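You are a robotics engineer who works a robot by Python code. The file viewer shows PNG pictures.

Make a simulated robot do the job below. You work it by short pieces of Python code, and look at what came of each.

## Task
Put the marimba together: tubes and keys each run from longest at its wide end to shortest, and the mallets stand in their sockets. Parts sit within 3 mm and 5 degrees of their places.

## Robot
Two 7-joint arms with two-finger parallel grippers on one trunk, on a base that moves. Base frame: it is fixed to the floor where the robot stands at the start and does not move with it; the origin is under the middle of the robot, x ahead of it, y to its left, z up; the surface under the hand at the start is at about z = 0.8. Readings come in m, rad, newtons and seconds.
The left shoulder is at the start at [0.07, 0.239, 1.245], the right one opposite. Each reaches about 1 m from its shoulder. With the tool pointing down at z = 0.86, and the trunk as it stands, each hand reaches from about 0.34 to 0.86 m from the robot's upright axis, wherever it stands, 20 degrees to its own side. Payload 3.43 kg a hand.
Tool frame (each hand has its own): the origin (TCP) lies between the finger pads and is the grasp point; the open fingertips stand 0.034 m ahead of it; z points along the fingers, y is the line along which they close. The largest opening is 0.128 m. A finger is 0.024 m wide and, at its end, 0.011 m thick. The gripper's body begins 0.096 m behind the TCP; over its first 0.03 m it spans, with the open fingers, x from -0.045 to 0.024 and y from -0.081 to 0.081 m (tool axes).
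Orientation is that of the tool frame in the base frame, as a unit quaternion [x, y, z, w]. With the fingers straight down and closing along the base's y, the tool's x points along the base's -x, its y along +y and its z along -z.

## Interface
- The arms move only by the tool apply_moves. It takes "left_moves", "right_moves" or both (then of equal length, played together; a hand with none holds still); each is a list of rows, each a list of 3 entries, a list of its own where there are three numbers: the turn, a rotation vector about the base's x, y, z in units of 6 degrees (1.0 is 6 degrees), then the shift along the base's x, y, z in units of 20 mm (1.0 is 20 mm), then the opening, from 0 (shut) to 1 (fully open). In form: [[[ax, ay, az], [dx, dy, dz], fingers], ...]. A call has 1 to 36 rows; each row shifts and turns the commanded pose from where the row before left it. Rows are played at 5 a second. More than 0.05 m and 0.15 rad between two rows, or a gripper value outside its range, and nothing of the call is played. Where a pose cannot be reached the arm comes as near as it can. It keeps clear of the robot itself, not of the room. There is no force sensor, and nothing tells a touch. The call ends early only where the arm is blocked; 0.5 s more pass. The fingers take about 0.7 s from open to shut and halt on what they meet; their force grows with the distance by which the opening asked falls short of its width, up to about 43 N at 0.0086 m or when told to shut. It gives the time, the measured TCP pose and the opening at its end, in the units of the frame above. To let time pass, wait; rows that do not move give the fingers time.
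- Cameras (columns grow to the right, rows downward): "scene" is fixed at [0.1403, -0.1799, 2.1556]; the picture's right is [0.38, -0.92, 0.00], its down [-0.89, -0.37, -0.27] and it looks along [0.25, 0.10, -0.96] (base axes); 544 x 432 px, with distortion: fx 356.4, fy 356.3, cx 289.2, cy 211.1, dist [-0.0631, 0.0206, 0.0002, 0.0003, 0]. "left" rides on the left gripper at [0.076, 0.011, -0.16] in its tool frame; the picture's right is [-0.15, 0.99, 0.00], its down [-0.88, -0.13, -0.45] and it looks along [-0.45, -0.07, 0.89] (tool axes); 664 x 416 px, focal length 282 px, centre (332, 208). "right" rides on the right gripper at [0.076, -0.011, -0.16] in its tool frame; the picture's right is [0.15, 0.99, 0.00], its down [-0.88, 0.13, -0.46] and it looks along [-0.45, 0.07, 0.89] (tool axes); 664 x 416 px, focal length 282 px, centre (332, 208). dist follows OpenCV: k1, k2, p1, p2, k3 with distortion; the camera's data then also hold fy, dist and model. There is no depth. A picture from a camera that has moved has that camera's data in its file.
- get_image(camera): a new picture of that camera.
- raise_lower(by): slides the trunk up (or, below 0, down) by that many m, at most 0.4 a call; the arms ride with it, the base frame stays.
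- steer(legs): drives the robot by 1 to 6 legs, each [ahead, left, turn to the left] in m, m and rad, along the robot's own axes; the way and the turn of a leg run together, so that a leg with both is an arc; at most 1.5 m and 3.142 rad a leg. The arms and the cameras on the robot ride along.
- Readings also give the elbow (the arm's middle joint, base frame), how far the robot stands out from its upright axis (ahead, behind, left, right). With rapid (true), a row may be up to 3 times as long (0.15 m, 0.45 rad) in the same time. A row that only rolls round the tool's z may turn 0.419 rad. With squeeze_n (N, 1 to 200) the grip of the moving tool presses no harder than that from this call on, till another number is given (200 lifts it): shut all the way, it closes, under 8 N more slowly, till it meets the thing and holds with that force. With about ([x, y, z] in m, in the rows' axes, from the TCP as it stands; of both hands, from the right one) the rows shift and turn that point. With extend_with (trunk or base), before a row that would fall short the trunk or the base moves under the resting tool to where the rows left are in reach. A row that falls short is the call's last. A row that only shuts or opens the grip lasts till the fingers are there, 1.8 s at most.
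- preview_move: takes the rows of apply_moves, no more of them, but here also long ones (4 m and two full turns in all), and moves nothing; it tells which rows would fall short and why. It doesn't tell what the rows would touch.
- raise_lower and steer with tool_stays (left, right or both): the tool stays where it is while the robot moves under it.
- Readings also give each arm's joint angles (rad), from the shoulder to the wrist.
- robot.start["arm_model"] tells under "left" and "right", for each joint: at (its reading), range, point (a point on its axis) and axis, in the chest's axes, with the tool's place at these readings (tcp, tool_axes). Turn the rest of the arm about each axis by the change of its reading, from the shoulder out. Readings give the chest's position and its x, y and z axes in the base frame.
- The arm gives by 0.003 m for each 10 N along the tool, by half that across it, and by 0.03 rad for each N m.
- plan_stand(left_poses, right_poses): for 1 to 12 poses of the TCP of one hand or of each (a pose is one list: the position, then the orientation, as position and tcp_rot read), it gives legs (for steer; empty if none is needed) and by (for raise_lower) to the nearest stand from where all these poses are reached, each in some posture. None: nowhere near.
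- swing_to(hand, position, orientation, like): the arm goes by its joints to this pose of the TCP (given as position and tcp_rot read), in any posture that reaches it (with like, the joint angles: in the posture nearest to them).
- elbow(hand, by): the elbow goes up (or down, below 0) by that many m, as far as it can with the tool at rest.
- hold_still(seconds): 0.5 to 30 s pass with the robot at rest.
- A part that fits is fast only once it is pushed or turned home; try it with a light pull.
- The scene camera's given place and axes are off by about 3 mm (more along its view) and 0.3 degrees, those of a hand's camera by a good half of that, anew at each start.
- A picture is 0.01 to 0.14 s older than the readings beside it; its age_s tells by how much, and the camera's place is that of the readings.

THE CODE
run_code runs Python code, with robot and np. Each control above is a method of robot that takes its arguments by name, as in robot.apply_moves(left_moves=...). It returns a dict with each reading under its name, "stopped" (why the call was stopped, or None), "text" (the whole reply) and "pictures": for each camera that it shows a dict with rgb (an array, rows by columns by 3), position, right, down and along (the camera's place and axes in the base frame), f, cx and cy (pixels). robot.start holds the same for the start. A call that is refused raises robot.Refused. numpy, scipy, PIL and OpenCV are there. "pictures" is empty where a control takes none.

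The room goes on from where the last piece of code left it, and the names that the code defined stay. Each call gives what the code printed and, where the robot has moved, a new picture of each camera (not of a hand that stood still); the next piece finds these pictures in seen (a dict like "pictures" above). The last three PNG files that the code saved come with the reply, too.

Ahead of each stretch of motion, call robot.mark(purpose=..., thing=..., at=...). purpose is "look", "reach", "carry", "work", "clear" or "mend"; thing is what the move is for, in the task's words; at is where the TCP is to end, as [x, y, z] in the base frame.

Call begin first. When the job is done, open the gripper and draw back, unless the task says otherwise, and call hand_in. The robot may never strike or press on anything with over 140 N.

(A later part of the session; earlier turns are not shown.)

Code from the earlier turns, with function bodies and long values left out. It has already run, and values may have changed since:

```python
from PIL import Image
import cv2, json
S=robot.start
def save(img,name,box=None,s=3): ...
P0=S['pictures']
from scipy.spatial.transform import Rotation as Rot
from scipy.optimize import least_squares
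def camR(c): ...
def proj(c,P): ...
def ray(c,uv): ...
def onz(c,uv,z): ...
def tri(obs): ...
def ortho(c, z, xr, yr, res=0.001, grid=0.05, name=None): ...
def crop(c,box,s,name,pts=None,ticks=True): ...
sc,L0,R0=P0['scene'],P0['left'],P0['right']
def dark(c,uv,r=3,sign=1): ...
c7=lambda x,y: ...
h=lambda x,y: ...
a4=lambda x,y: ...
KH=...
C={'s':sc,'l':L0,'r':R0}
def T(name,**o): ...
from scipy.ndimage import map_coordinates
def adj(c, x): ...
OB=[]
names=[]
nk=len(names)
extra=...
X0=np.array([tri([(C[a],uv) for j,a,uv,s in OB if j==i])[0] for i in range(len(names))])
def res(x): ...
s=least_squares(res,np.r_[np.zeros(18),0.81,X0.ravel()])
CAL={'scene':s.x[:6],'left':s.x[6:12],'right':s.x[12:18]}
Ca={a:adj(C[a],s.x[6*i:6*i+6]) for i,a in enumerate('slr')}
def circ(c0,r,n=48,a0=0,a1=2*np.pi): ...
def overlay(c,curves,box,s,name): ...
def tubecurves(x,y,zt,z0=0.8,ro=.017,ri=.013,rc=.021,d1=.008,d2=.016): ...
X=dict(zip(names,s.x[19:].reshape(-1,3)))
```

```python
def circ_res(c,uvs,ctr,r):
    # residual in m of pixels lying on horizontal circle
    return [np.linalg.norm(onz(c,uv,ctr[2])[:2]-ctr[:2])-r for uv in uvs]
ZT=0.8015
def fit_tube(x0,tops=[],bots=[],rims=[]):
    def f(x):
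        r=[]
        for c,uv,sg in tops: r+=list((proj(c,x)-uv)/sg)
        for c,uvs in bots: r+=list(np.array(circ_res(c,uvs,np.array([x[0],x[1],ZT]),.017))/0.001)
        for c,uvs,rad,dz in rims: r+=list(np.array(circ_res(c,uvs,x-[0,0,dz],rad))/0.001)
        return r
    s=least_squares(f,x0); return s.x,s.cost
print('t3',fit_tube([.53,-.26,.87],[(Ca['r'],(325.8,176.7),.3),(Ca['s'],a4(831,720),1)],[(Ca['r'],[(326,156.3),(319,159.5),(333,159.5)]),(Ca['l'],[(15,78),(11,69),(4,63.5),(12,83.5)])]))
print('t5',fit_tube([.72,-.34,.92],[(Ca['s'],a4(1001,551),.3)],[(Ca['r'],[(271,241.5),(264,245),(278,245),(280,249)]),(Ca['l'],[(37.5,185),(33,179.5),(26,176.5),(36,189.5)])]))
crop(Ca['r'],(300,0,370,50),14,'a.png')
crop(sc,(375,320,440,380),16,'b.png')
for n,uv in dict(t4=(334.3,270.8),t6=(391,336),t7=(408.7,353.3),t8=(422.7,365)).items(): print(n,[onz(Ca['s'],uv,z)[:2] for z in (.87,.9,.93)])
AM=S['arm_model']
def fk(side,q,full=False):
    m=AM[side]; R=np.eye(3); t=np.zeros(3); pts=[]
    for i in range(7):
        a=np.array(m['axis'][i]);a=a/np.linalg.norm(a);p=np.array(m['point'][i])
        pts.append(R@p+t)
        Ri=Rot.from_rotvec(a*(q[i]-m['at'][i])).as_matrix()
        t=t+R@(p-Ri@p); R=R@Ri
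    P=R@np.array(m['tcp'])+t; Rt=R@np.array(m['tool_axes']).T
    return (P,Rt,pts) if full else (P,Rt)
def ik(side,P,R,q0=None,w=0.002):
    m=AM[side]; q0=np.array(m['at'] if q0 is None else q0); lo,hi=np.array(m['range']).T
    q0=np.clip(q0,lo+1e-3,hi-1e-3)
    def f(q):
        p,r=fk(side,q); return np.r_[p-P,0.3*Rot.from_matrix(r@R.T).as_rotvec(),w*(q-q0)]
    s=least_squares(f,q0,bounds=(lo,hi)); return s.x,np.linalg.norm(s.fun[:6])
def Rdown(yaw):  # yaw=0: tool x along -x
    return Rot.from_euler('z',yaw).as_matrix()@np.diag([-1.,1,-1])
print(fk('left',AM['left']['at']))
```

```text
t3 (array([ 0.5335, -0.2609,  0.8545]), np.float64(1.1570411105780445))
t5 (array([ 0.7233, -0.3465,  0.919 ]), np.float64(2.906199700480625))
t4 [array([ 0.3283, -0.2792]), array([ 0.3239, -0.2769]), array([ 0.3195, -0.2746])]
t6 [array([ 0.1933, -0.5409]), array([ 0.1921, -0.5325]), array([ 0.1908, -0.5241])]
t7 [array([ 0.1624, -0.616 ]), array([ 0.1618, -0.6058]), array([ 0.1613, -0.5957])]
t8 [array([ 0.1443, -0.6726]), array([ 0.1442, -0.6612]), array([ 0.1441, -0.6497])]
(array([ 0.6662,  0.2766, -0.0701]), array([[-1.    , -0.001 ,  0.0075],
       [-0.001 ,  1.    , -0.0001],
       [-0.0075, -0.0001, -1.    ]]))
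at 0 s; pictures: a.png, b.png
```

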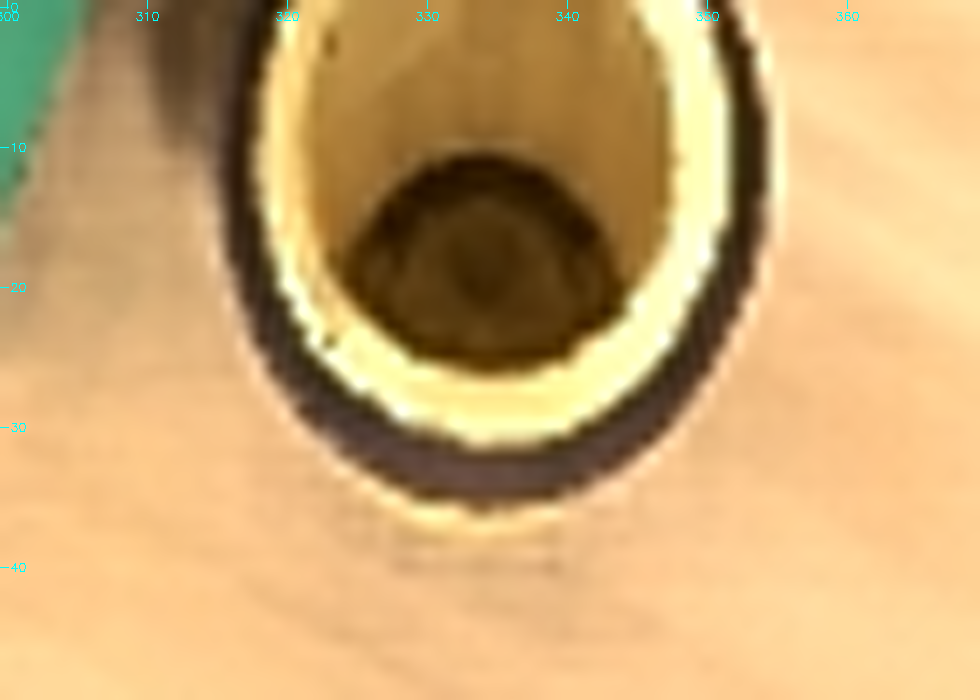

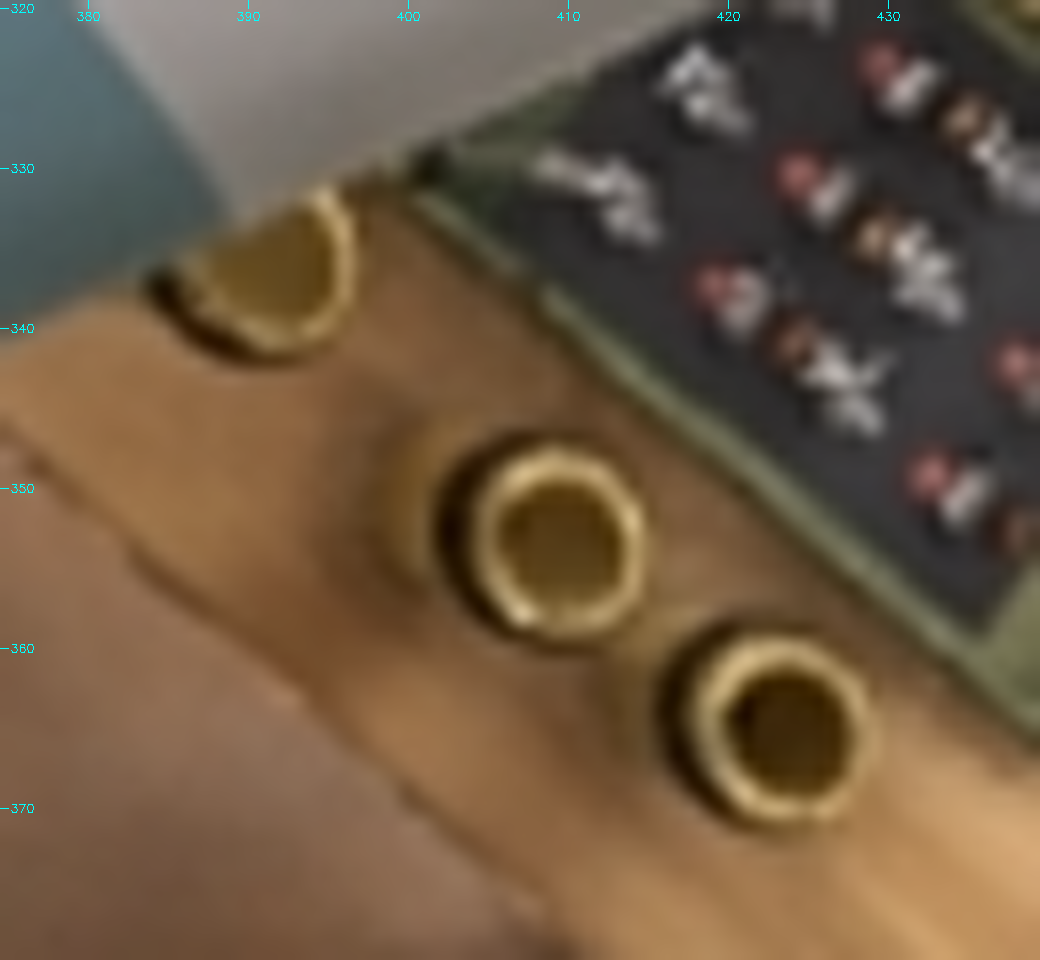

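```python
TH=np.radians(-19.2)
U=np.array([np.cos(TH),np.sin(TH),0]);W=np.array([-np.sin(TH),np.cos(TH),0]);Z=np.array([0,0,1.])
h1=np.array([0.7486,0.0128,0.951]); HO=[h1+W*0.0553*i for i in range(8)]
print(HO[5],HO[7],h1@U,h1@W)
def chk(stand,side,P,yaw,dz=0,q0=None):
    bx,by,bh=stand; Rb=Rot.from_euler('z',bh).as_matrix()
    ch=np.array([bx,by,1.2445+dz])+Rb@np.array([0.004,0,0])
    p=Rb.T@(np.array(P)-ch); R=Rb.T@Rdown(np.radians(yaw))
    q,e=ik(side,p,R,q0); return q,e
tests=[('right','T8',[.144,-.67,.89],[-19-90,-19-45,-19+90]),('right','T7',[.162,-.615,.89],[-109,-64,71]),('right','T4',[.32,-.275,.94],[-109,-19,71]),('right','T5',[.723,-.346,.93],[-64,-19,26,71]),
('right','h7',HO[6]+[0,0,.16],[-109,26,71]),('right','h7',HO[6]+[0,0,.035],[-109,26,71]),('right','h1',HO[0]+[0,0,.035],[-109,26,71]),
('right','rail',[.575,-.06,.838],[-19]),('right','railp',(HO[3]+HO[4])/2+U*.06+[0,0,.05],[-109,71]),
('right','G',[.68,-.295,.838],[-109,71]),('right','Gp',HO[4]+[0,0,.07],[-19]),
('left','T1',[.57,.10,.955],[-109,-64,-19,26,71]),('left','h8',HO[7]+[0,0,.17],[-109,71]),('left','h8',HO[7]+[0,0,.035],[-109,71]),('left','F',[.475,.033,.838],[-25]),('left','A',[.643,.46,.838],[-7]),('left','k1',HO[0]+[0,0,.07],[-19])]
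for stand in [(0.145,0.26,0.0)]:
  for side,n,P,yaws in tests:
    for y in yaws:
        q,e=chk(stand,side,P,y); print(side,n,y,np.round(q,2),round(e,4))
```

```text
[0.8395 0.2739 0.951 ] [0.8759 0.3784 0.951 ] 0.7027506576815244 0.2582775892875432
right T8 -109 [ 1.74  2.11 -1.93  1.   -1.53  1.34 -2.34] 0.0
right T8 -64 [ 1.7   2.14 -1.92  1.11 -1.57  1.31 -3.  ] 0.0195
right T8 71 [-0.05  1.81 -1.76  0.96 -2.86 -0.88 -3.  ] 0.0138
right T7 -109 [ 1.66  2.21 -1.9   1.31 -1.56  1.31 -2.13] 0.0
right T7 -64 [ 1.66  2.21 -1.9   1.31 -1.56  1.31 -2.92] 0.0
right T7 71 [-0.15  1.94 -1.63  1.29 -2.86 -0.68 -3.  ] 0.019
right T4 -109 [ 1.43  2.16 -1.78  2.48 -1.78  1.32 -0.9 ] 0.0
right T4 -19 [ 1.3   2.15 -1.72  2.48 -1.78  1.23 -2.45] 0.0
right T4 71 [-0.25  2.35 -1.1   2.48 -2.62  0.19 -3.  ] 0.0001
right T5 -64 [ 1.08  1.19 -1.07  1.39 -1.75  1.57 -1.87] 0.0
right T5 -19 [ 1.09  1.19 -1.1   1.39 -1.74  1.56 -2.65] 0.0
right T5 26 [ 2.08  1.13 -2.56  1.66 -1.57  1.03 -3.  ] 0.0715
right T5 71 [ 1.97  1.1  -2.57  1.93 -2.15  0.97 -3.  ] 0.186
right h7 -109 [ 1.57 -0.08 -1.19  0.89 -1.82  1.86 -0.31] 0.0
right h7 26 [ 1.6  -0.07 -1.28  0.89 -1.72  1.82 -2.65] 0.0001
right h7 71 [ 1.7   0.08 -1.51  1.3  -1.57  1.62 -3.  ] 0.0762
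right h7 -109 [ 1.38 -0.06 -1.22  0.94 -1.94  1.74 -0.31] 0.0
right h7 26 [ 1.44 -0.04 -1.35  0.94 -1.81  1.67 -2.64] 0.0001
right h7 71 [ 1.64  0.07 -1.77  1.31 -1.57  1.36 -3.  ] 0.0689
right h1 -109 [ 1.15  0.69 -1.    1.79 -1.84  1.91 -0.28] 0.0
right h1 26 [ 1.26  0.73 -1.18  1.79 -1.76  1.79 -2.61] 0.0
right h1 71 [ 2.01  0.62 -2.31  1.99 -1.57  1.03 -3.  ] 0.0649
right rail -19 [ 0.82  1.08 -1.19  2.22 -2.01  1.54 -1.73] 0.0
right railp -109 [ 1.34  0.24 -1.14  1.18 -1.92  1.82 -0.39] 0.0
right railp 71 [ 1.74  0.33 -1.9   1.55 -1.57  1.28 -3.  ] 0.0868
right G -109 [ 0.86  1.22 -1.08  1.58 -1.8   1.39 -0.91] 0.0
right G 71 [ 1.79  1.08 -2.57  1.93 -2.22  0.85 -3.  ] 0.1336
right Gp -19 [ 1.4   0.24 -1.24  1.35 -1.8   1.81 -1.75] 0.0
left T1 -109 [ 1.73 -0.13 -1.88  1.87 -1.57  1.22 -3.  ] 0.0303
left T1 -64 [ 1.45 -0.08 -1.61  1.78 -1.69  1.57 -2.4 ] 0.0
left T1 -19 [ 1.43 -0.08 -1.58  1.78 -1.71  1.6  -1.62] 0.0
left T1 26 [ 1.39 -0.08 -1.54  1.78 -1.74  1.65 -0.84] 0.0
left T1 71 [ 1.33 -0.09 -1.48  1.78 -1.79  1.72 -0.07] 0.0
left h8 -109 [ 2.3   0.2  -2.57  1.97 -1.85  0.54 -3.  ] 0.1994
left h8 71 [ 1.71  0.31 -1.51  1.13 -1.49  1.72 -1.07] 0.0
left h8 -109 [ 2.07  0.2  -2.57  1.87 -1.95  0.56 -3.  ] 0.166
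left h8 71 [ 1.51  0.33 -1.53  1.18 -1.63  1.57 -1.06] 0.0
left F -25 [ 1.17 -0.27 -1.73  1.69 -1.95  1.57 -1.59] 0.0
left A -7 [ 1.23  0.76 -1.62  2.04 -1.92  1.43 -1.96] 0.0
left k1 -19 [ 1.58 -0.36 -1.55  0.86 -1.57  1.59 -2.25] 0.0
at 0 s; pictures: none, as the robot has not moved
```

```python
LOG=[]; PICS=[]
last=dict(S)
def note(r,tag=''):
    global last
    last=r; LOG.append((tag,{k:v for k,v in r.items() if k!='pictures'}))
    if r.get('stopped'): print('STOPPED:',r['stopped'])
    return r
def pose(side,r=None):
    r=r or last; return np.array(r[side+'_position'],float),Rot.from_quat(r[side+'_tcp_rot']).as_matrix()
def snap(cam,tag=''):
    r=robot.get_image(camera=cam); c=dict(r['pictures'][cam]); c['cam']=cam; c['tag']=tag
    rr=r if (cam+'_position') in r else last
    if cam!='scene': c['tcp']=pose(cam,rr); c['q']=np.array(rr[cam+'_joint angles']); c['grip']=rr[cam+'_grip_width']
    PICS.append(c); return c
for k in ('scene','left','right'):
    c=P0[k]; c['cam']=k; c['tag']='start'
    if k!='scene': c['tcp']=pose(k,S); c['q']=np.array(S[k+'_joint angles'])
    PICS.append(c)
robot.mark(purpose='reach',thing='marimba tubes',at=[0.594,-0.006,1.112])
r=note(robot.steer(legs=[[0.143,0.258,0.0]]),'drive')
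print(r['text'])
sc1,L1,R1=snap('scene','stand'),snap('left','stand'),snap('right','stand')
for c in (L0,L1,R0,R1):
    p,R=c['tcp']; print(c['cam'],(c['position']-p)@R,(camR(c)@R).ravel())
```

```text
time_s: 2.8
left_position: [0.8154, 0.5381, 1.1689]
left_tcp_rot: [-0.005, 1.0, 0.0, 0.0]
left_grip_width: 0.128
left_joint angles: [1.766, 0.675, -1.45, 1.431, -1.452, 1.829, -2.361]
left_elbow: [0.5575, 0.74, 1.3167]
right_position: [0.5942, -0.0038, 1.113]
right_tcp_rot: [-0.004, 1.0, 0.0, 0.0]
right_grip_width: 0.1282
right_joint angles: [1.358, 0.887, -0.941, 2.271, -1.37, 2.011, -1.756]
right_elbow: [0.5054, -0.2939, 1.2047]
trunk travel left (down, up): [-0.725, 0.215]
robot x, y, heading: [0.1392, 0.2576, 0.007]
stands out: [0.731, 0.299, 0.559, 0.637]
chest position: [0.1462, 0.2577, 1.2444]
chest axes: [[1.0, 0.0072, -0.0039], [-0.0072, 1.0, 0.0004], [0.0039, -0.0004, 1.0]]
left [ 0.0741  0.0105 -0.1608] [-0.1478  0.989  -0.0017 -0.881  -0.1324 -0.4539 -0.4492 -0.0655  0.891 ]
left [ 0.0737  0.0112 -0.1586] [-0.1488  0.989  -0.0001 -0.8803 -0.1325 -0.4554 -0.4504 -0.0676  0.8903]
right [ 0.077  -0.0116 -0.1604] [ 0.1465  0.9892 -0.0012 -0.8806  0.1299 -0.4557 -0.4507  0.0678  0.8902]
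right [ 0.0748 -0.0127 -0.1599] [ 0.1468  0.9892 -0.0003 -0.8805  0.1305 -0.4557 -0.4509  0.0671  0.8901]
at 3 s; pictures: scene, right, left
```

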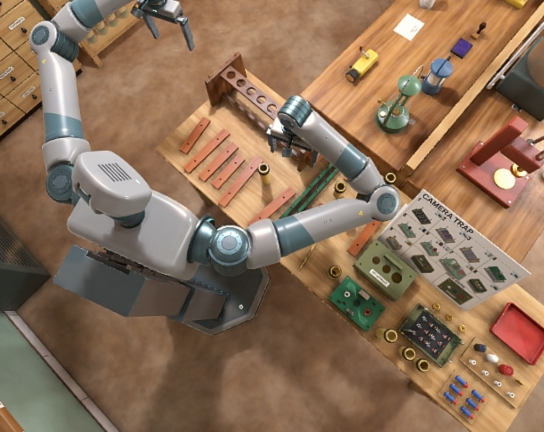

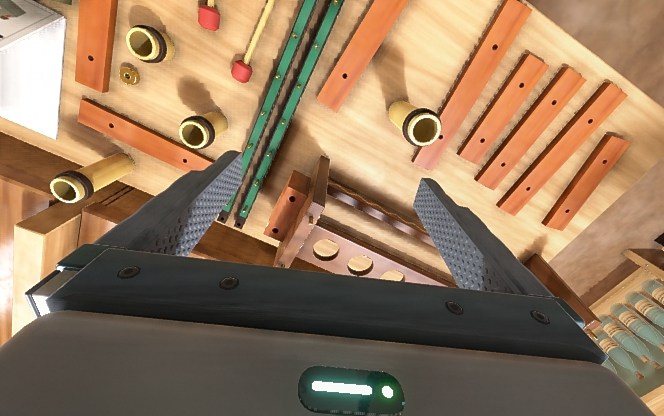

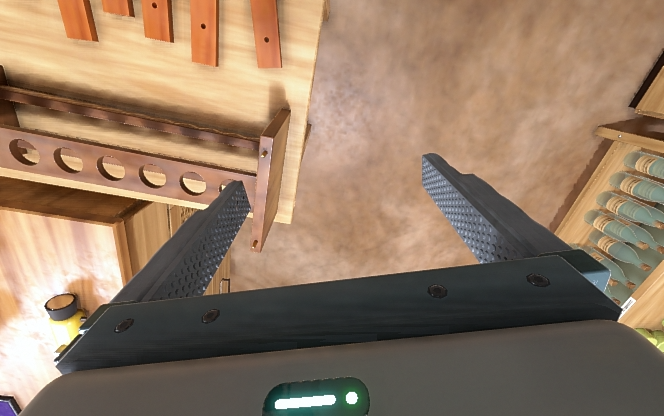

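```python
print(np.linalg.norm(L0['position']-R0['position']),np.linalg.norm(L1['position']-R1['position']),np.linalg.norm(L0['tcp'][0]-R0['tcp'][0]),np.linalg.norm(L1['tcp'][0]-R1['tcp'][0]))
crop(L1,(130,90,310,260),7,'a.png')
crop(R1,(200,140,420,290),6,'b.png')
crop(sc1,(320,255,445,385),9,'c.png')
```

```text
0.6095450188460242 0.6101852669476706 0.5882757601669475 0.5879709686710731
at 3 s; pictures: a.png, b.png, c.png
```

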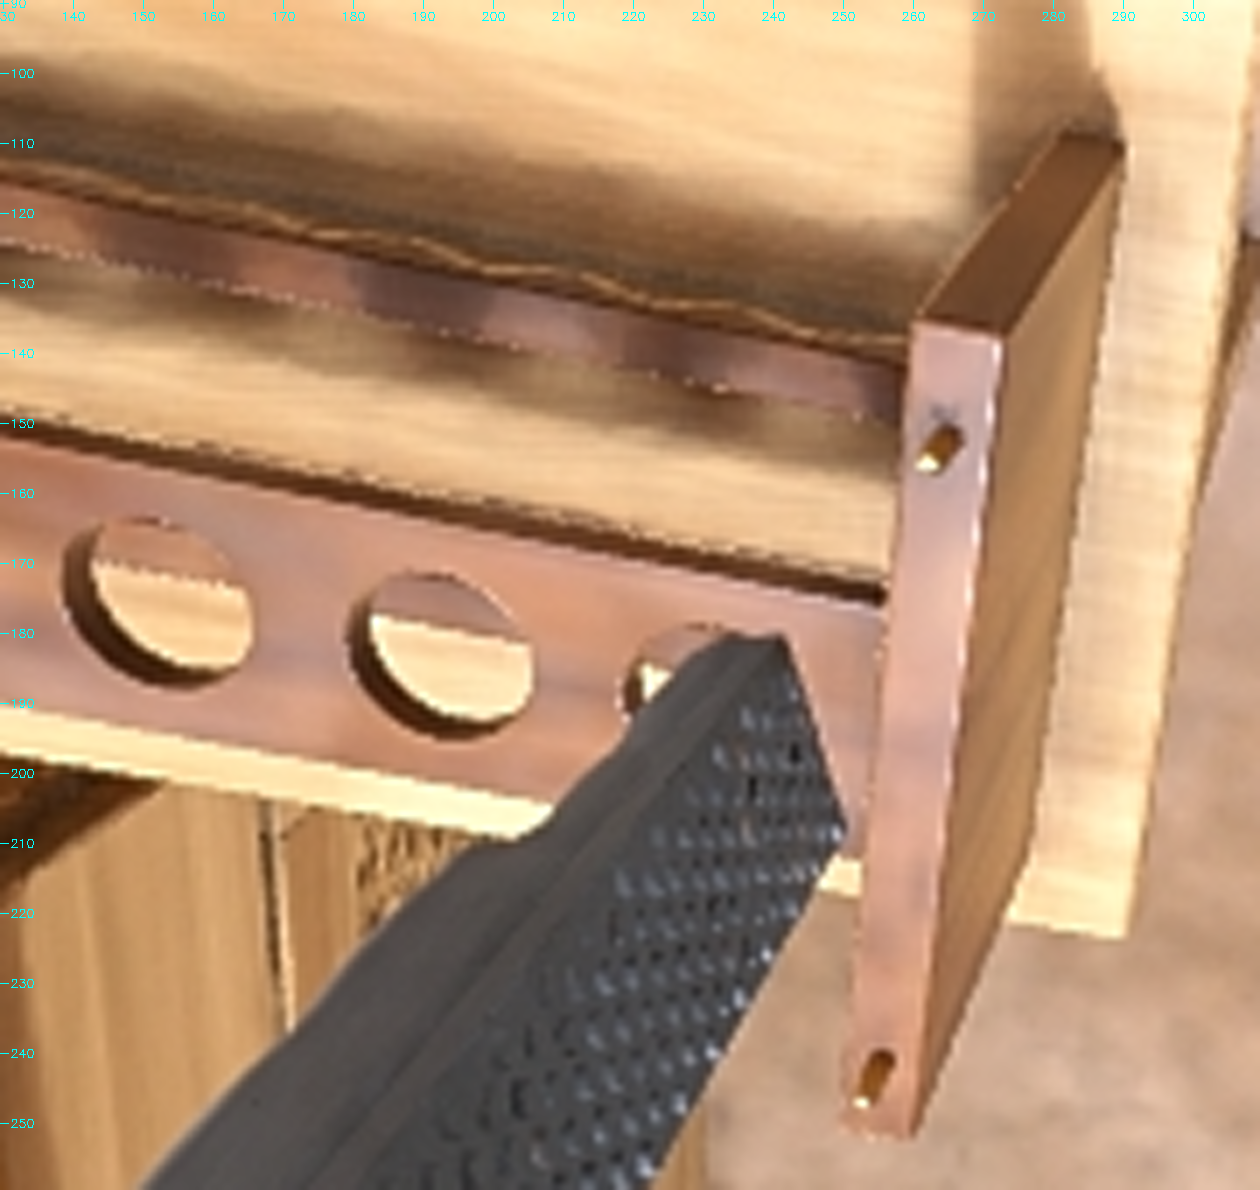

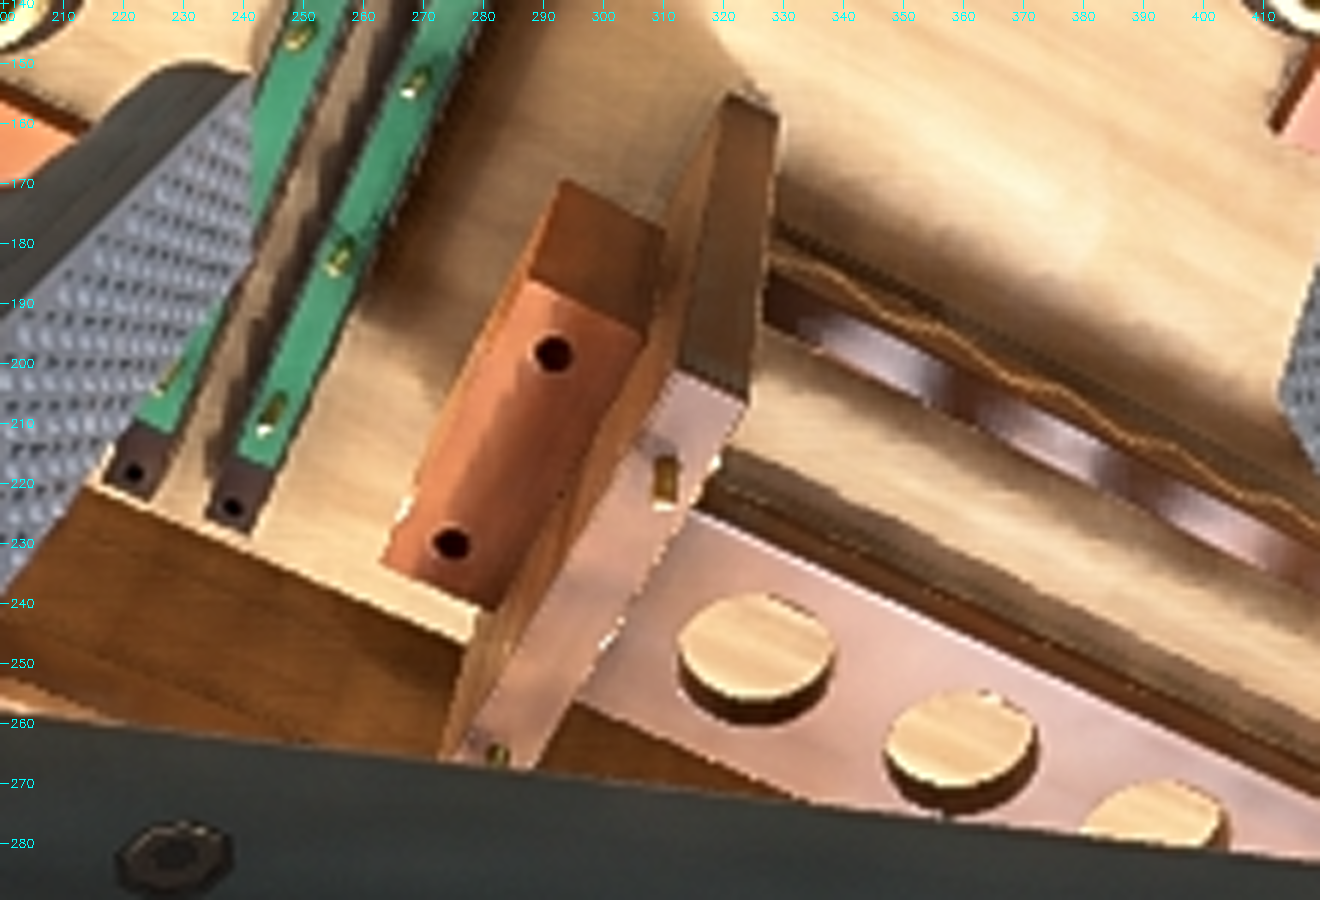

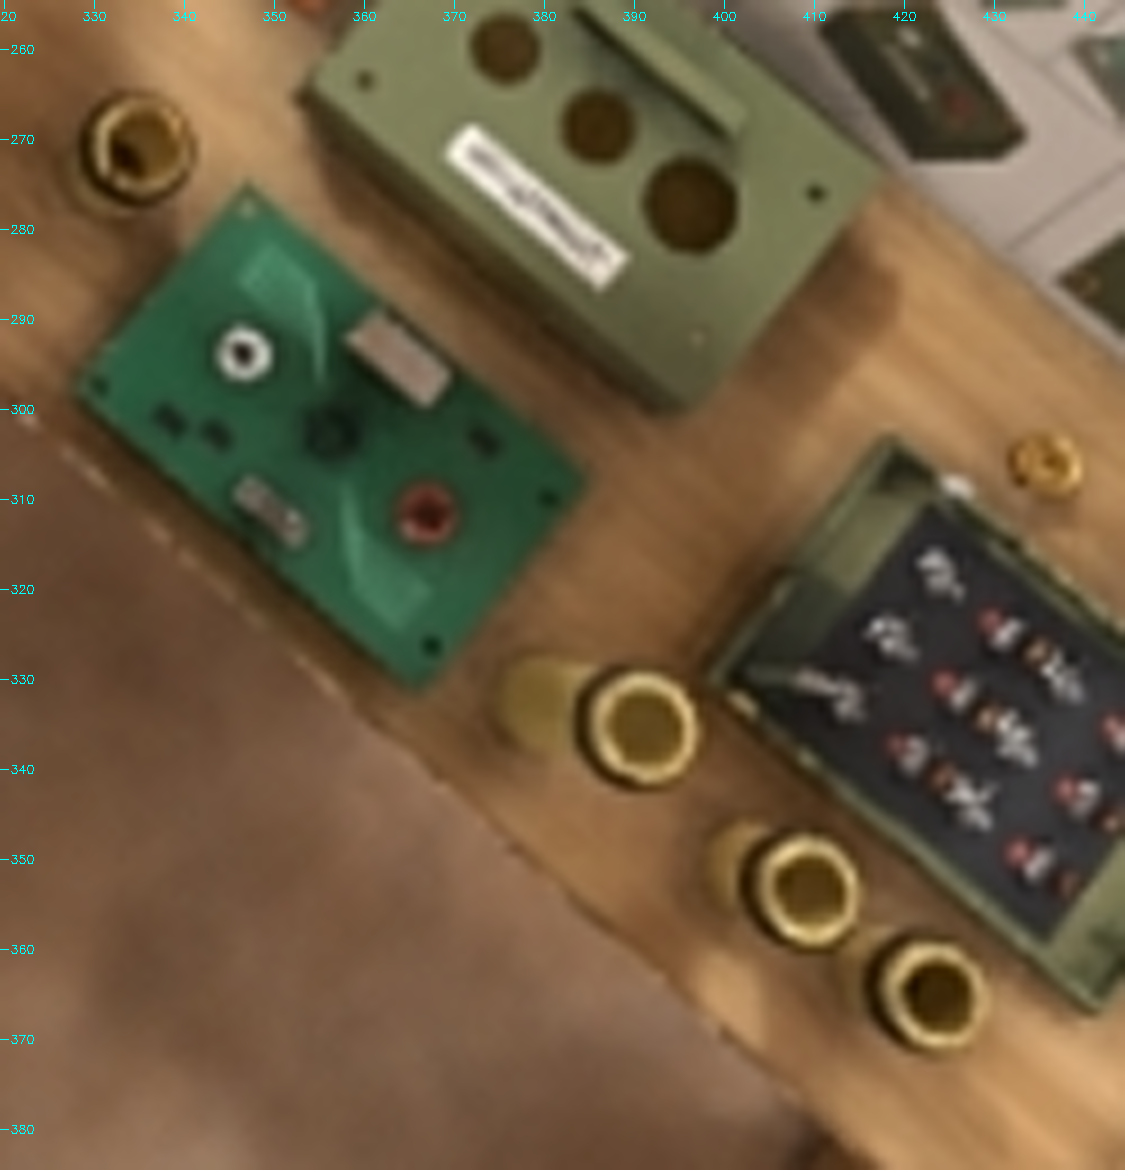

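```python
for i,c in enumerate(PICS): c['i']=i
OBS={}   # (pic,name)->(uv,sig)
DP={}    # per-picture correction
def cal(c):
    d=adj(c,CAL[c['cam']]+DP.get(c['i'],np.zeros(6))); return d
def samp(c,P):
    uv=proj(c,P); g=c['rgb'].astype(np.float32)
    return np.stack([map_coordinates(g[...,k],[uv[...,1],uv[...,0]],order=1,mode='nearest') for k in range(3)],-1),uv
def fit_circle(c,ctr,r,span=0.003,sign=0,free_r=False,arc=None,n=72,its=3,ret=False):
    # sign>0: brighter outside
    ctr=np.array(ctr,float); a=np.linspace(0,2*np.pi,n,endpoint=False) if arc is None else np.linspace(arc[0],arc[1],n)
    D=np.stack([np.cos(a),np.sin(a),0*a],-1); px=np.linalg.norm(ctr-c['position'])/c['f']
    for it in range(its):
        t=np.arange(-span,span+1e-9,px/6)
        P=ctr+D[:,None,:]*(r+t)[None,:,None]; I,uv=samp(c,P)
        I=np.sqrt(I+10)
        from scipy.ndimage import gaussian_filter1d
        G=gaussian_filter1d(I,2.5,axis=1,order=1)
        g=np.linalg.norm(G,axis=-1) if sign==0 else sign*G.sum(-1)
        j=g.argmax(1); ok=(j>0)&(j<len(t)-1)&(uv[...,0].min(1)>0)&(uv[...,1].min(1)>0)&(uv[...,0].max(1)<c['rgb'].shape[1]-1)
        w=np.clip(g.max(1)/np.percentile(g.max(1),70),0,1)[ok]
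        E=P[np.arange(len(a)),j][ok]
        f=lambda x:w*(np.linalg.norm(E[:,:2]-x[:2],axis=1)-(x[2] if free_r else r))/(0.3*px)
        s=least_squares(f,np.r_[ctr[:2],r] if free_r else ctr[:2],loss='cauchy')
        ctr[:2]=s.x[:2]
        if free_r: r=s.x[2]
        span=max(span*0.6,1.5*px)
    q=np.mean(np.abs(s.fun)<1.5)*ok.mean()
    return (ctr,r,q,E) if ret else (ctr,r,q)
def ob(c,name,uv,sig=0.3): OBS[(c['i'],name)]=(np.array(uv,float),sig)
PT={n:p.copy() for n,p in X.items() if n[0] in 'ABCDEFG'}
PT['G1']=onz(Ca['r'],h(679,561),.8124);PT['H0']=onz(Ca['r'],h(670,443),.8124);PT['H1']=onz(Ca['r'],h(725,301),.8124)
def findhole(c,name,r=None,tol=2.0,sig=0.2,P=None):
    cc=cal(c); P=PT[name] if P is None else P
    uv=proj(cc,P); H_,W_=c['rgb'].shape[:2]
    if (P-cc['position'])@cc['along']<0.03 or not(4<uv[0]<W_-5 and 4<uv[1]<H_-5): return None
    px=((P-cc['position'])@cc['along'])/c['f']
    r=r or max(2,int(round(0.003/px+2)))
    u2=dark(c,uv,r); iu,iv=np.round(u2).astype(int)
    R_=c['rgb'][...,0].astype(float); w=c['rgb'][max(iv-r-1,0):iv+r+2,max(iu-r-1,0):iu+r+2].astype(float)
    rim=np.concatenate([w[0],w[-1],w[:,0],w[:,-1]])
    if np.linalg.norm(u2-uv)>tol or R_[iv,iu]>0.8*np.median(rim[:,0]) or np.percentile(rim[:,0]-rim[:,1],15)<15: return None
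    ob(c,name,u2,sig); return u2
for c in PICS:
    print(c['i'],c['cam'],[n for n in PT if findhole(c,n) is not None])
vis={L0['i']:[0,3,4,5,6,7],L1['i']:[2,3,4,5,6],R1['i']:[0,1],sc['i']:[0,1,2,3,4,5],sc1['i']:[4,5,6,7]}
for i,hs in vis.items():
    cc=cal(PICS[i])
    for k in hs:
        ctr,r_,q=fit_circle(cc,HO[k],0.0182,span=0.003 if PICS[i]['cam']!='scene' else .005,free_r=True); print(i,k,ctr,round(r_,4),round(q,2))
```

```text
0 scene ['C0', 'C1', 'D0', 'D1', 'E0', 'E1', 'F0', 'F1', 'G0']
1 left ['A0', 'A1', 'B0', 'C0', 'D0', 'E0', 'F0', 'G0']
2 right ['A0', 'B0', 'C0', 'C1', 'D0', 'D1', 'E1', 'F0', 'F1', 'G0', 'G1', 'H0', 'H1']
3 scene ['A1', 'C0', 'C1', 'D0', 'D1', 'E0', 'E1', 'F0', 'H1']
4 left ['A0', 'B0', 'C0']
5 right ['A0', 'A1', 'B0', 'B1', 'C0', 'C1', 'D0', 'D1', 'E1', 'F0', 'G0', 'G1', 'H0']
1 0 [0.7492 0.0131 0.951 ] 0.0183 0.99
1 3 [0.8068 0.1706 0.951 ] 0.018 0.94
1 4 [0.8207 0.2247 0.951 ] 0.0172 1.0
1 5 [0.8391 0.276  0.951 ] 0.0174 0.97
1 6 [0.8576 0.3274 0.951 ] 0.0173 0.94
1 7 [0.877  0.3786 0.951 ] 0.0164 0.78
4 2 [0.7879 0.1208 0.951 ] 0.0183 1.0
4 3 [0.807 0.173 0.951] 0.0182 0.97
4 4 [0.8261 0.2252 0.951 ] 0.0181 0.94
4 5 [0.8449 0.2768 0.951 ] 0.0176 0.93
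4 6 [0.8626 0.3292 0.951 ] 0.0174 0.86
5 0 [0.7503 0.0106 0.951 ] 0.0181 0.94
5 1 [0.7695 0.0635 0.951 ] 0.0182 0.94
0 0 [0.7482 0.0119 0.951 ] 0.0184 0.96
0 1 [0.7674 0.0644 0.951 ] 0.019 1.0
0 2 [0.7863 0.1162 0.951 ] 0.0191 1.0
0 3 [0.8054 0.1691 0.951 ] 0.0192 1.0
0 4 [0.8222 0.2249 0.951 ] 0.016 0.82
0 5 [0.8396 0.2728 0.951 ] 0.0154 0.96
3 4 [0.8218 0.2245 0.951 ] 0.0161 0.86
3 5 [0.8397 0.2751 0.951 ] 0.0155 0.9
3 6 [0.8627 0.3269 0.951 ] 0.0182 1.0
3 7 [0.8814 0.3799 0.951 ] 0.0174 1.0
at 3 s; pictures: none, as the robot has not moved
```

```python
from scipy.ndimage import gaussian_filter1d
def fit_circle(c,ctr,r,span=0.003,mode='outer',free_r=False,arc=None,n=72,its=3,ret=False,thr=0.3):
    ctr=np.array(ctr,float); a=np.linspace(0,2*np.pi,n,endpoint=False) if arc is None else np.linspace(arc[0],arc[1],n)
    D=np.stack([np.cos(a),np.sin(a),0*a],-1); px=np.linalg.norm(ctr-c['position'])/c['f']
    for it in range(its):
        t=np.arange(-span,span+1e-9,px/6)
        P=ctr+D[:,None,:]*(r+t)[None,:,None]; I,uv=samp(c,P)
        G=gaussian_filter1d(I,2.5,axis=1,order=1,mode='nearest')
        g={'up':G.sum(-1),'down':-G.sum(-1)}.get(mode,np.linalg.norm(G,axis=-1))
        j=g.argmax(1)
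        if mode=='outer':
            pk=(g[:,1:-1]>=g[:,:-2])&(g[:,1:-1]>=g[:,2:])&(g[:,1:-1]>thr*g.max(1,keepdims=True))
            j=np.array([np.nonzero(p)[0][-1]+1 if p.any() else 0 for p in pk])
        ok=(j>0)&(j<len(t)-1)&(uv[...,0].min(1)>0)&(uv[...,1].min(1)>0)&(uv[...,0].max(1)<c['rgb'].shape[1]-1)
        gj=g[np.arange(len(a)),j]
        w=np.clip(gj/np.percentile(gj,40),0,1)[ok]
        E=P[np.arange(len(a)),j][ok]
        f=lambda x:w*(np.linalg.norm(E[:,:2]-x[:2],axis=1)-(x[2] if free_r else r))/(0.3*px)
        s=least_squares(f,np.r_[ctr[:2],r] if free_r else ctr[:2],loss='cauchy')
        ctr[:2]=s.x[:2]
        if free_r: r=s.x[2]
        span=max(span*0.7,2*px)
    q=np.mean(np.abs(s.fun)<1.5)*ok.mean()
    return (ctr,r,q,E) if ret else (ctr,r,q)
HO=[h1+np.array([.0188,.0525,0])*i for i in range(8)]
for i,hs in vis.items():
    cc=cal(PICS[i])
    for k in hs:
        ctr,r_,q=fit_circle(cc,HO[k],0.0184,span=0.004 if PICS[i]['cam']!='scene' else .006,free_r=True); print(i,k,ctr,round(r_,4),round(q,2))
        ob(PICS[i],'h%d'%k,proj(cc,ctr),0.25)
ob(L0,'pNn',(124.3,175.6),.5);ob(L0,'pNf',(131.3,228.2),.5);ob(L0,'tNn',(116,180.2),.5);ob(L0,'tNf',(124.7,234.3),.5)
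ob(R1,'pNn',(310.2,216.8),.5);ob(R1,'tNn',(310.2,223.2),.5)
ob(L1,'pWn',(265.1,152),.4);ob(L1,'tWn',(261.8,155.7),.4);ob(L1,'pWf',(255.3,241),.4);ob(L1,'tWf',(252.5,246.7),.4)
ob(R1,'sn',dark(R1,(291.6,198.5),5));ob(R1,'sf',dark(R1,(274.7,230),5));ob(sc,'sn',dark(sc,(312,155.5),2),.4);ob(sc,'sf',dark(sc,(322.3,145.2),2),.4)
def frame_pts(f):
    x,y,th,pitch,zp,ze,e1,e2,an,aw,pl=f
    u=np.array([np.cos(th),np.sin(th),0]);w=np.array([-np.sin(th),np.cos(th),0]);o=np.array([x,y,0])
    d={'h%d'%k:o+w*pitch*(k-3.5)+Z*zp for k in range(8)}
    for nm,ww,a in (('N',-3.5*pitch-e1,an),('W',3.5*pitch+e2,aw)):
        for s_,sg in (('n',-1),('f',1)):
            d['p'+nm+s_]=o+w*ww+u*a*sg+Z*ze; d['t'+nm+s_]=d['p'+nm+s_]+Z*pl
    return d
FR=np.array([.8145,.1965,TH,.0557,.951,.964,.043,.043,.042,.074,.014]); ZK=0.8124
SIGP=np.array([.0008]*3+[.001]*3)
def BA(verbose=True,pics=None):
    global FR,ZK
    fp=frame_pts(FR)
    obs=[(i,n,uv,s) for (i,n),(uv,s) in OBS.items()]
    free=sorted({n for i,n,_,_ in obs if n not in fp})
    for n in free:
        if n not in PT: PT[n]=tri([(cal(PICS[i]),uv) for i,m,uv,_ in obs if m==n])[0]
    pi=sorted({i for i,_,_,_ in obs if PICS[i]['cam']!='scene'})
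    cams=['scene','left','right']; nf=len(FR)
    byp={}
    for i,n,uv,s in obs: byp.setdefault(i,[]).append((n,uv,s))
    def unpack(x):
        ca={k:x[6*j:6*j+6] for j,k in enumerate(cams)}; o=18
        fr=x[o:o+nf];o+=nf; zk=x[o];o+=1
        dp={i:x[o+6*j:o+6*j+6] for j,i in enumerate(pi)};o+=6*len(pi)
        pts=dict(zip(free,x[o:].reshape(-1,3))); pts.update(frame_pts(fr))
        return ca,fr,zk,dp,pts
    def f(x,detail=False):
        ca,fr,zk,dp,pts=unpack(x); r=[];det={}
        for i,l in byp.items():
            cc=adj(PICS[i],ca[PICS[i]['cam']]+dp.get(i,0))
            e=proj(cc,np.array([pts[n] for n,_,_ in l]))-np.array([uv for _,uv,_ in l])
            r.append((e/np.array([s for _,_,s in l])[:,None]).ravel()); det[i]=dict(zip([n for n,_,_ in l],e))
        if detail: return det
        r.append(np.array([(pts[n][2]-zk)/0.0002 for n in free if n[0] in 'ABCDEFGH' and len(n)==2]))
        r.append(ca['scene']/np.array([.003,.003,.005,.005,.005,.005]))
        for k in cams[1:]: r.append(ca[k]/np.array([.0018]*3+[.003]*3))
        for i in pi: r.append(dp[i]/SIGP)
        r.append((fr-FR0)/0.01); r.append([(fr[6]-fr[7])/0.0005])
        r.append(np.concatenate([(pts[n]-PT[n])/0.05 for n in free]))
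        return np.concatenate(r)
    x0=np.concatenate([CAL[k] for k in cams]+[FR,[ZK]]+[DP.get(i,np.zeros(6)) for i in pi]+[PT[n] for n in free])
    s=least_squares(f,x0,loss='soft_l1',f_scale=2,x_scale=1e-3)
    ca,FR,ZK,dp,pts=unpack(s.x); CAL.update(ca);DP.update(dp);PT.update(pts)
    if verbose:
        print('cost',round(s.cost,1),'n',len(s.fun),'FR',FR,'ZK',round(ZK,4))
        for k in cams: print(k,CAL[k]*1000)
        det=f(s.x,True)
        for i in list(det)[-8:]: print(i,PICS[i]['cam'],np.round(DP.get(i,np.zeros(6))*1000,1),'rms',np.sqrt(np.mean(np.square(list(det[i].values())))).round(2),{n:np.round(e,1).tolist() for n,e in det[i].items() if np.abs(e).max()>0.8})
FR0=FR.copy()
BA()
for n in sorted(PT): print(n,PT[n])
```

```text
1 0 [0.7493 0.0131 0.951 ] 0.0184 0.97
1 3 [0.8066 0.1708 0.951 ] 0.0184 0.88
1 4 [0.8255 0.2235 0.951 ] 0.0186 0.86
1 5 [0.8443 0.2759 0.951 ] 0.0187 0.92
1 6 [0.8634 0.3285 0.951 ] 0.0186 0.97
1 7 [0.8827 0.3808 0.951 ] 0.0185 0.99
4 2 [0.788  0.1208 0.951 ] 0.0184 0.99
4 3 [0.8069 0.1732 0.951 ] 0.0185 0.97
4 4 [0.8259 0.2255 0.951 ] 0.0185 0.96
4 5 [0.8449 0.2777 0.951 ] 0.0185 0.96
4 6 [0.8639 0.3301 0.951 ] 0.0185 0.99
5 0 [0.7499 0.0108 0.951 ] 0.0187 0.89
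5 1 [0.7689 0.0634 0.951 ] 0.0188 0.81
0 0 [0.7484 0.0112 0.951 ] 0.0191 0.96
0 1 [0.7675 0.0646 0.951 ] 0.0192 1.0
0 2 [0.7865 0.1164 0.951 ] 0.0194 1.0
0 3 [0.8053 0.169  0.951 ] 0.0196 0.99
0 4 [0.8241 0.2218 0.951 ] 0.0194 0.94
0 5 [0.8435 0.2748 0.951 ] 0.0193 0.74
3 4 [0.824  0.2218 0.951 ] 0.0194 0.92
3 5 [0.8435 0.2744 0.951 ] 0.0192 0.99
3 6 [0.8628 0.3272 0.951 ] 0.0186 1.0
3 7 [0.8817 0.38   0.951 ] 0.0181 0.99
cost 34.2 n 308 FR [ 0.8167  0.1957 -0.3479  0.0561  0.9494  0.9618  0.0442  0.0438  0.0432  0.0717  0.0163] ZK 0.8131
scene [ 0.7702  1.5874 -1.0353 -0.3336  1.2679 -1.0089]
left [-0.4466 -0.8298  0.3632  0.1347  0.0718  1.276 ]
right [ 0.7573  1.4537 -0.2548  0.3293  0.6799  2.6775]
0 scene [0. 0. 0. 0. 0. 0.] rms 0.2 {}
1 left [-0.1 -0.3  0.9 -0.3 -0.   0.3] rms 0.13 {}
2 right [-0.4  0.6 -0.2 -0.8 -0.  -0.1] rms 0.08 {}
3 scene [0. 0. 0. 0. 0. 0.] rms 0.17 {}
4 left [-0.   0.1 -0.8  0.3  0.  -0.1] rms 0.15 {}
5 right [ 0.5 -0.3  0.2  0.8  0.1  0.3] rms 0.14 {}
A0 [0.6921 0.4511 0.8131]
A1 [0.5948 0.4641 0.8131]
B0 [0.6612 0.3588 0.8131]
B1 [0.5368 0.4023 0.8131]
C0 [0.6256 0.2956 0.8131]
C1 [0.5196 0.3312 0.8131]
D0 [0.5924 0.245  0.8131]
D1 [0.5041 0.2704 0.8131]
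E0 [0.5972 0.1754 0.8131]
E1 [0.4632 0.2108 0.8131]
F0 [0.5322 0.0059 0.8131]
F1 [0.4188 0.0592 0.813 ]
G0 [ 0.7008 -0.2385  0.8131]
G1 [ 0.6594 -0.3495  0.8131]
H0 [ 0.5652 -0.3597  0.8131]
H1 [ 0.4641 -0.3294  0.8131]
h0 [0.7498 0.0113 0.9494]
h1 [0.7689 0.064  0.9494]
h2 [0.788  0.1167 0.9494]
h3 [0.8072 0.1694 0.9494]
h4 [0.8263 0.2221 0.9494]
h5 [0.8454 0.2747 0.9494]
h6 [0.8645 0.3274 0.9494]
h7 [0.8836 0.3801 0.9494]
pNf [ 0.7754 -0.045   0.9618]
pNn [ 0.6941 -0.0155  0.9618]
pWf [0.966  0.3969 0.9618]
pWn [0.8311 0.4458 0.9618]
sf [ 0.7477 -0.0639  0.9206]
sn [ 0.6913 -0.0436  0.9235]
tNf [ 0.7754 -0.045   0.9781]
tNn [ 0.6941 -0.0155  0.9781]
tWf [0.966  0.3969 0.9781]
tWn [0.8311 0.4458 0.9781]
at 3 s; pictures: none, as the robot has not moved
```

```python
TH=FR[2];U=np.array([np.cos(TH),np.sin(TH),0]);W=np.array([-np.sin(TH),np.cos(TH),0])
uw=lambda p:np.array([p@U,p@W,p[2]])
TB={'t1':[0.5702,0.1025,0.941],'t2':[0.6304,-0.1859,0.8926],'t3':[0.5335,-0.2609,0.8545],'t5':[0.7233,-0.3465,0.917],'t4':[.3237,-.277,.904],'t6':[.191,-.525,.929],'t7':[.162,-.612,.879],'t8':[.1443,-.674,.867]}
for n,p in TB.items(): PT[n]=np.array(p)
def findtube(c,n,span=0.004,sig=.25):
    cc=cal(c); ctr,r_,q=fit_circle(cc,PT[n],0.0133,span=span,mode='up',free_r=True)
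    ctr,r_,q=fit_circle(cc,ctr,r_,span=0.002,mode='up',free_r=True)
    print(c['i'],n,ctr,round(r_,4),round(q,2)); 
    if q>0.5: ob(c,n,proj(cc,ctr),sig)
for c,ns in ((L0,['t1','t2']),(R0,['t1','t2','t3','t4']),(R1,['t1','t2','t3','t5']),(sc1,['t1','t2','t5','t4','t6','t7','t8'])):
    for n in ns: findtube(c,n)
BA(False)
for n in sorted(TB): print(n,PT[n])
crop(R1,(0,0,200,220),6,'a.png')
crop(sc1,(340,160,544,330),6,'b.png')
```

```text
1 t1 [0.5711 0.1018 0.941 ] 0.014 1.0
1 t2 [ 0.6312 -0.1866  0.8926] 0.0139 1.0
2 t1 [0.5714 0.1025 0.941 ] 0.0138 1.0
2 t2 [ 0.632  -0.1861  0.8926] 0.0138 0.99
2 t3 [ 0.5348 -0.261   0.8545] 0.0139 0.99
2 t4 [ 0.3242 -0.2793  0.904 ] 0.0146 0.68
5 t1 [0.5711 0.1018 0.941 ] 0.014 0.97
5 t2 [ 0.6318 -0.1867  0.8926] 0.0141 1.0
5 t3 [ 0.5343 -0.2615  0.8545] 0.014 1.0
5 t5 [ 0.7271 -0.3441  0.917 ] 0.0122 0.44
3 t1 [0.5706 0.1007 0.941 ] 0.0125 1.0
3 t2 [ 0.6315 -0.1868  0.8926] 0.0129 1.0
3 t5 [ 0.7273 -0.3471  0.917 ] 0.0128 1.0
3 t4 [ 0.3258 -0.2802  0.904 ] 0.013 0.96
3 t6 [ 0.1937 -0.5249  0.929 ] 0.0132 1.0
3 t7 [ 0.1634 -0.6161  0.879 ] 0.013 1.0
3 t8 [ 0.1455 -0.6778  0.867 ] 0.0131 1.0
t1 [0.571  0.1017 0.9413]
t2 [ 0.6314 -0.1865  0.8931]
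t3 [ 0.5342 -0.2612  0.8554]
t4 [ 0.325  -0.2794  0.9097]
t5 [ 0.7265 -0.3469  0.9186]
t6 [ 0.1936 -0.5249  0.9291]
t7 [ 0.1633 -0.6157  0.8803]
t8 [ 0.1453 -0.6774  0.8683]
at 3 s; pictures: a.png, b.png
```

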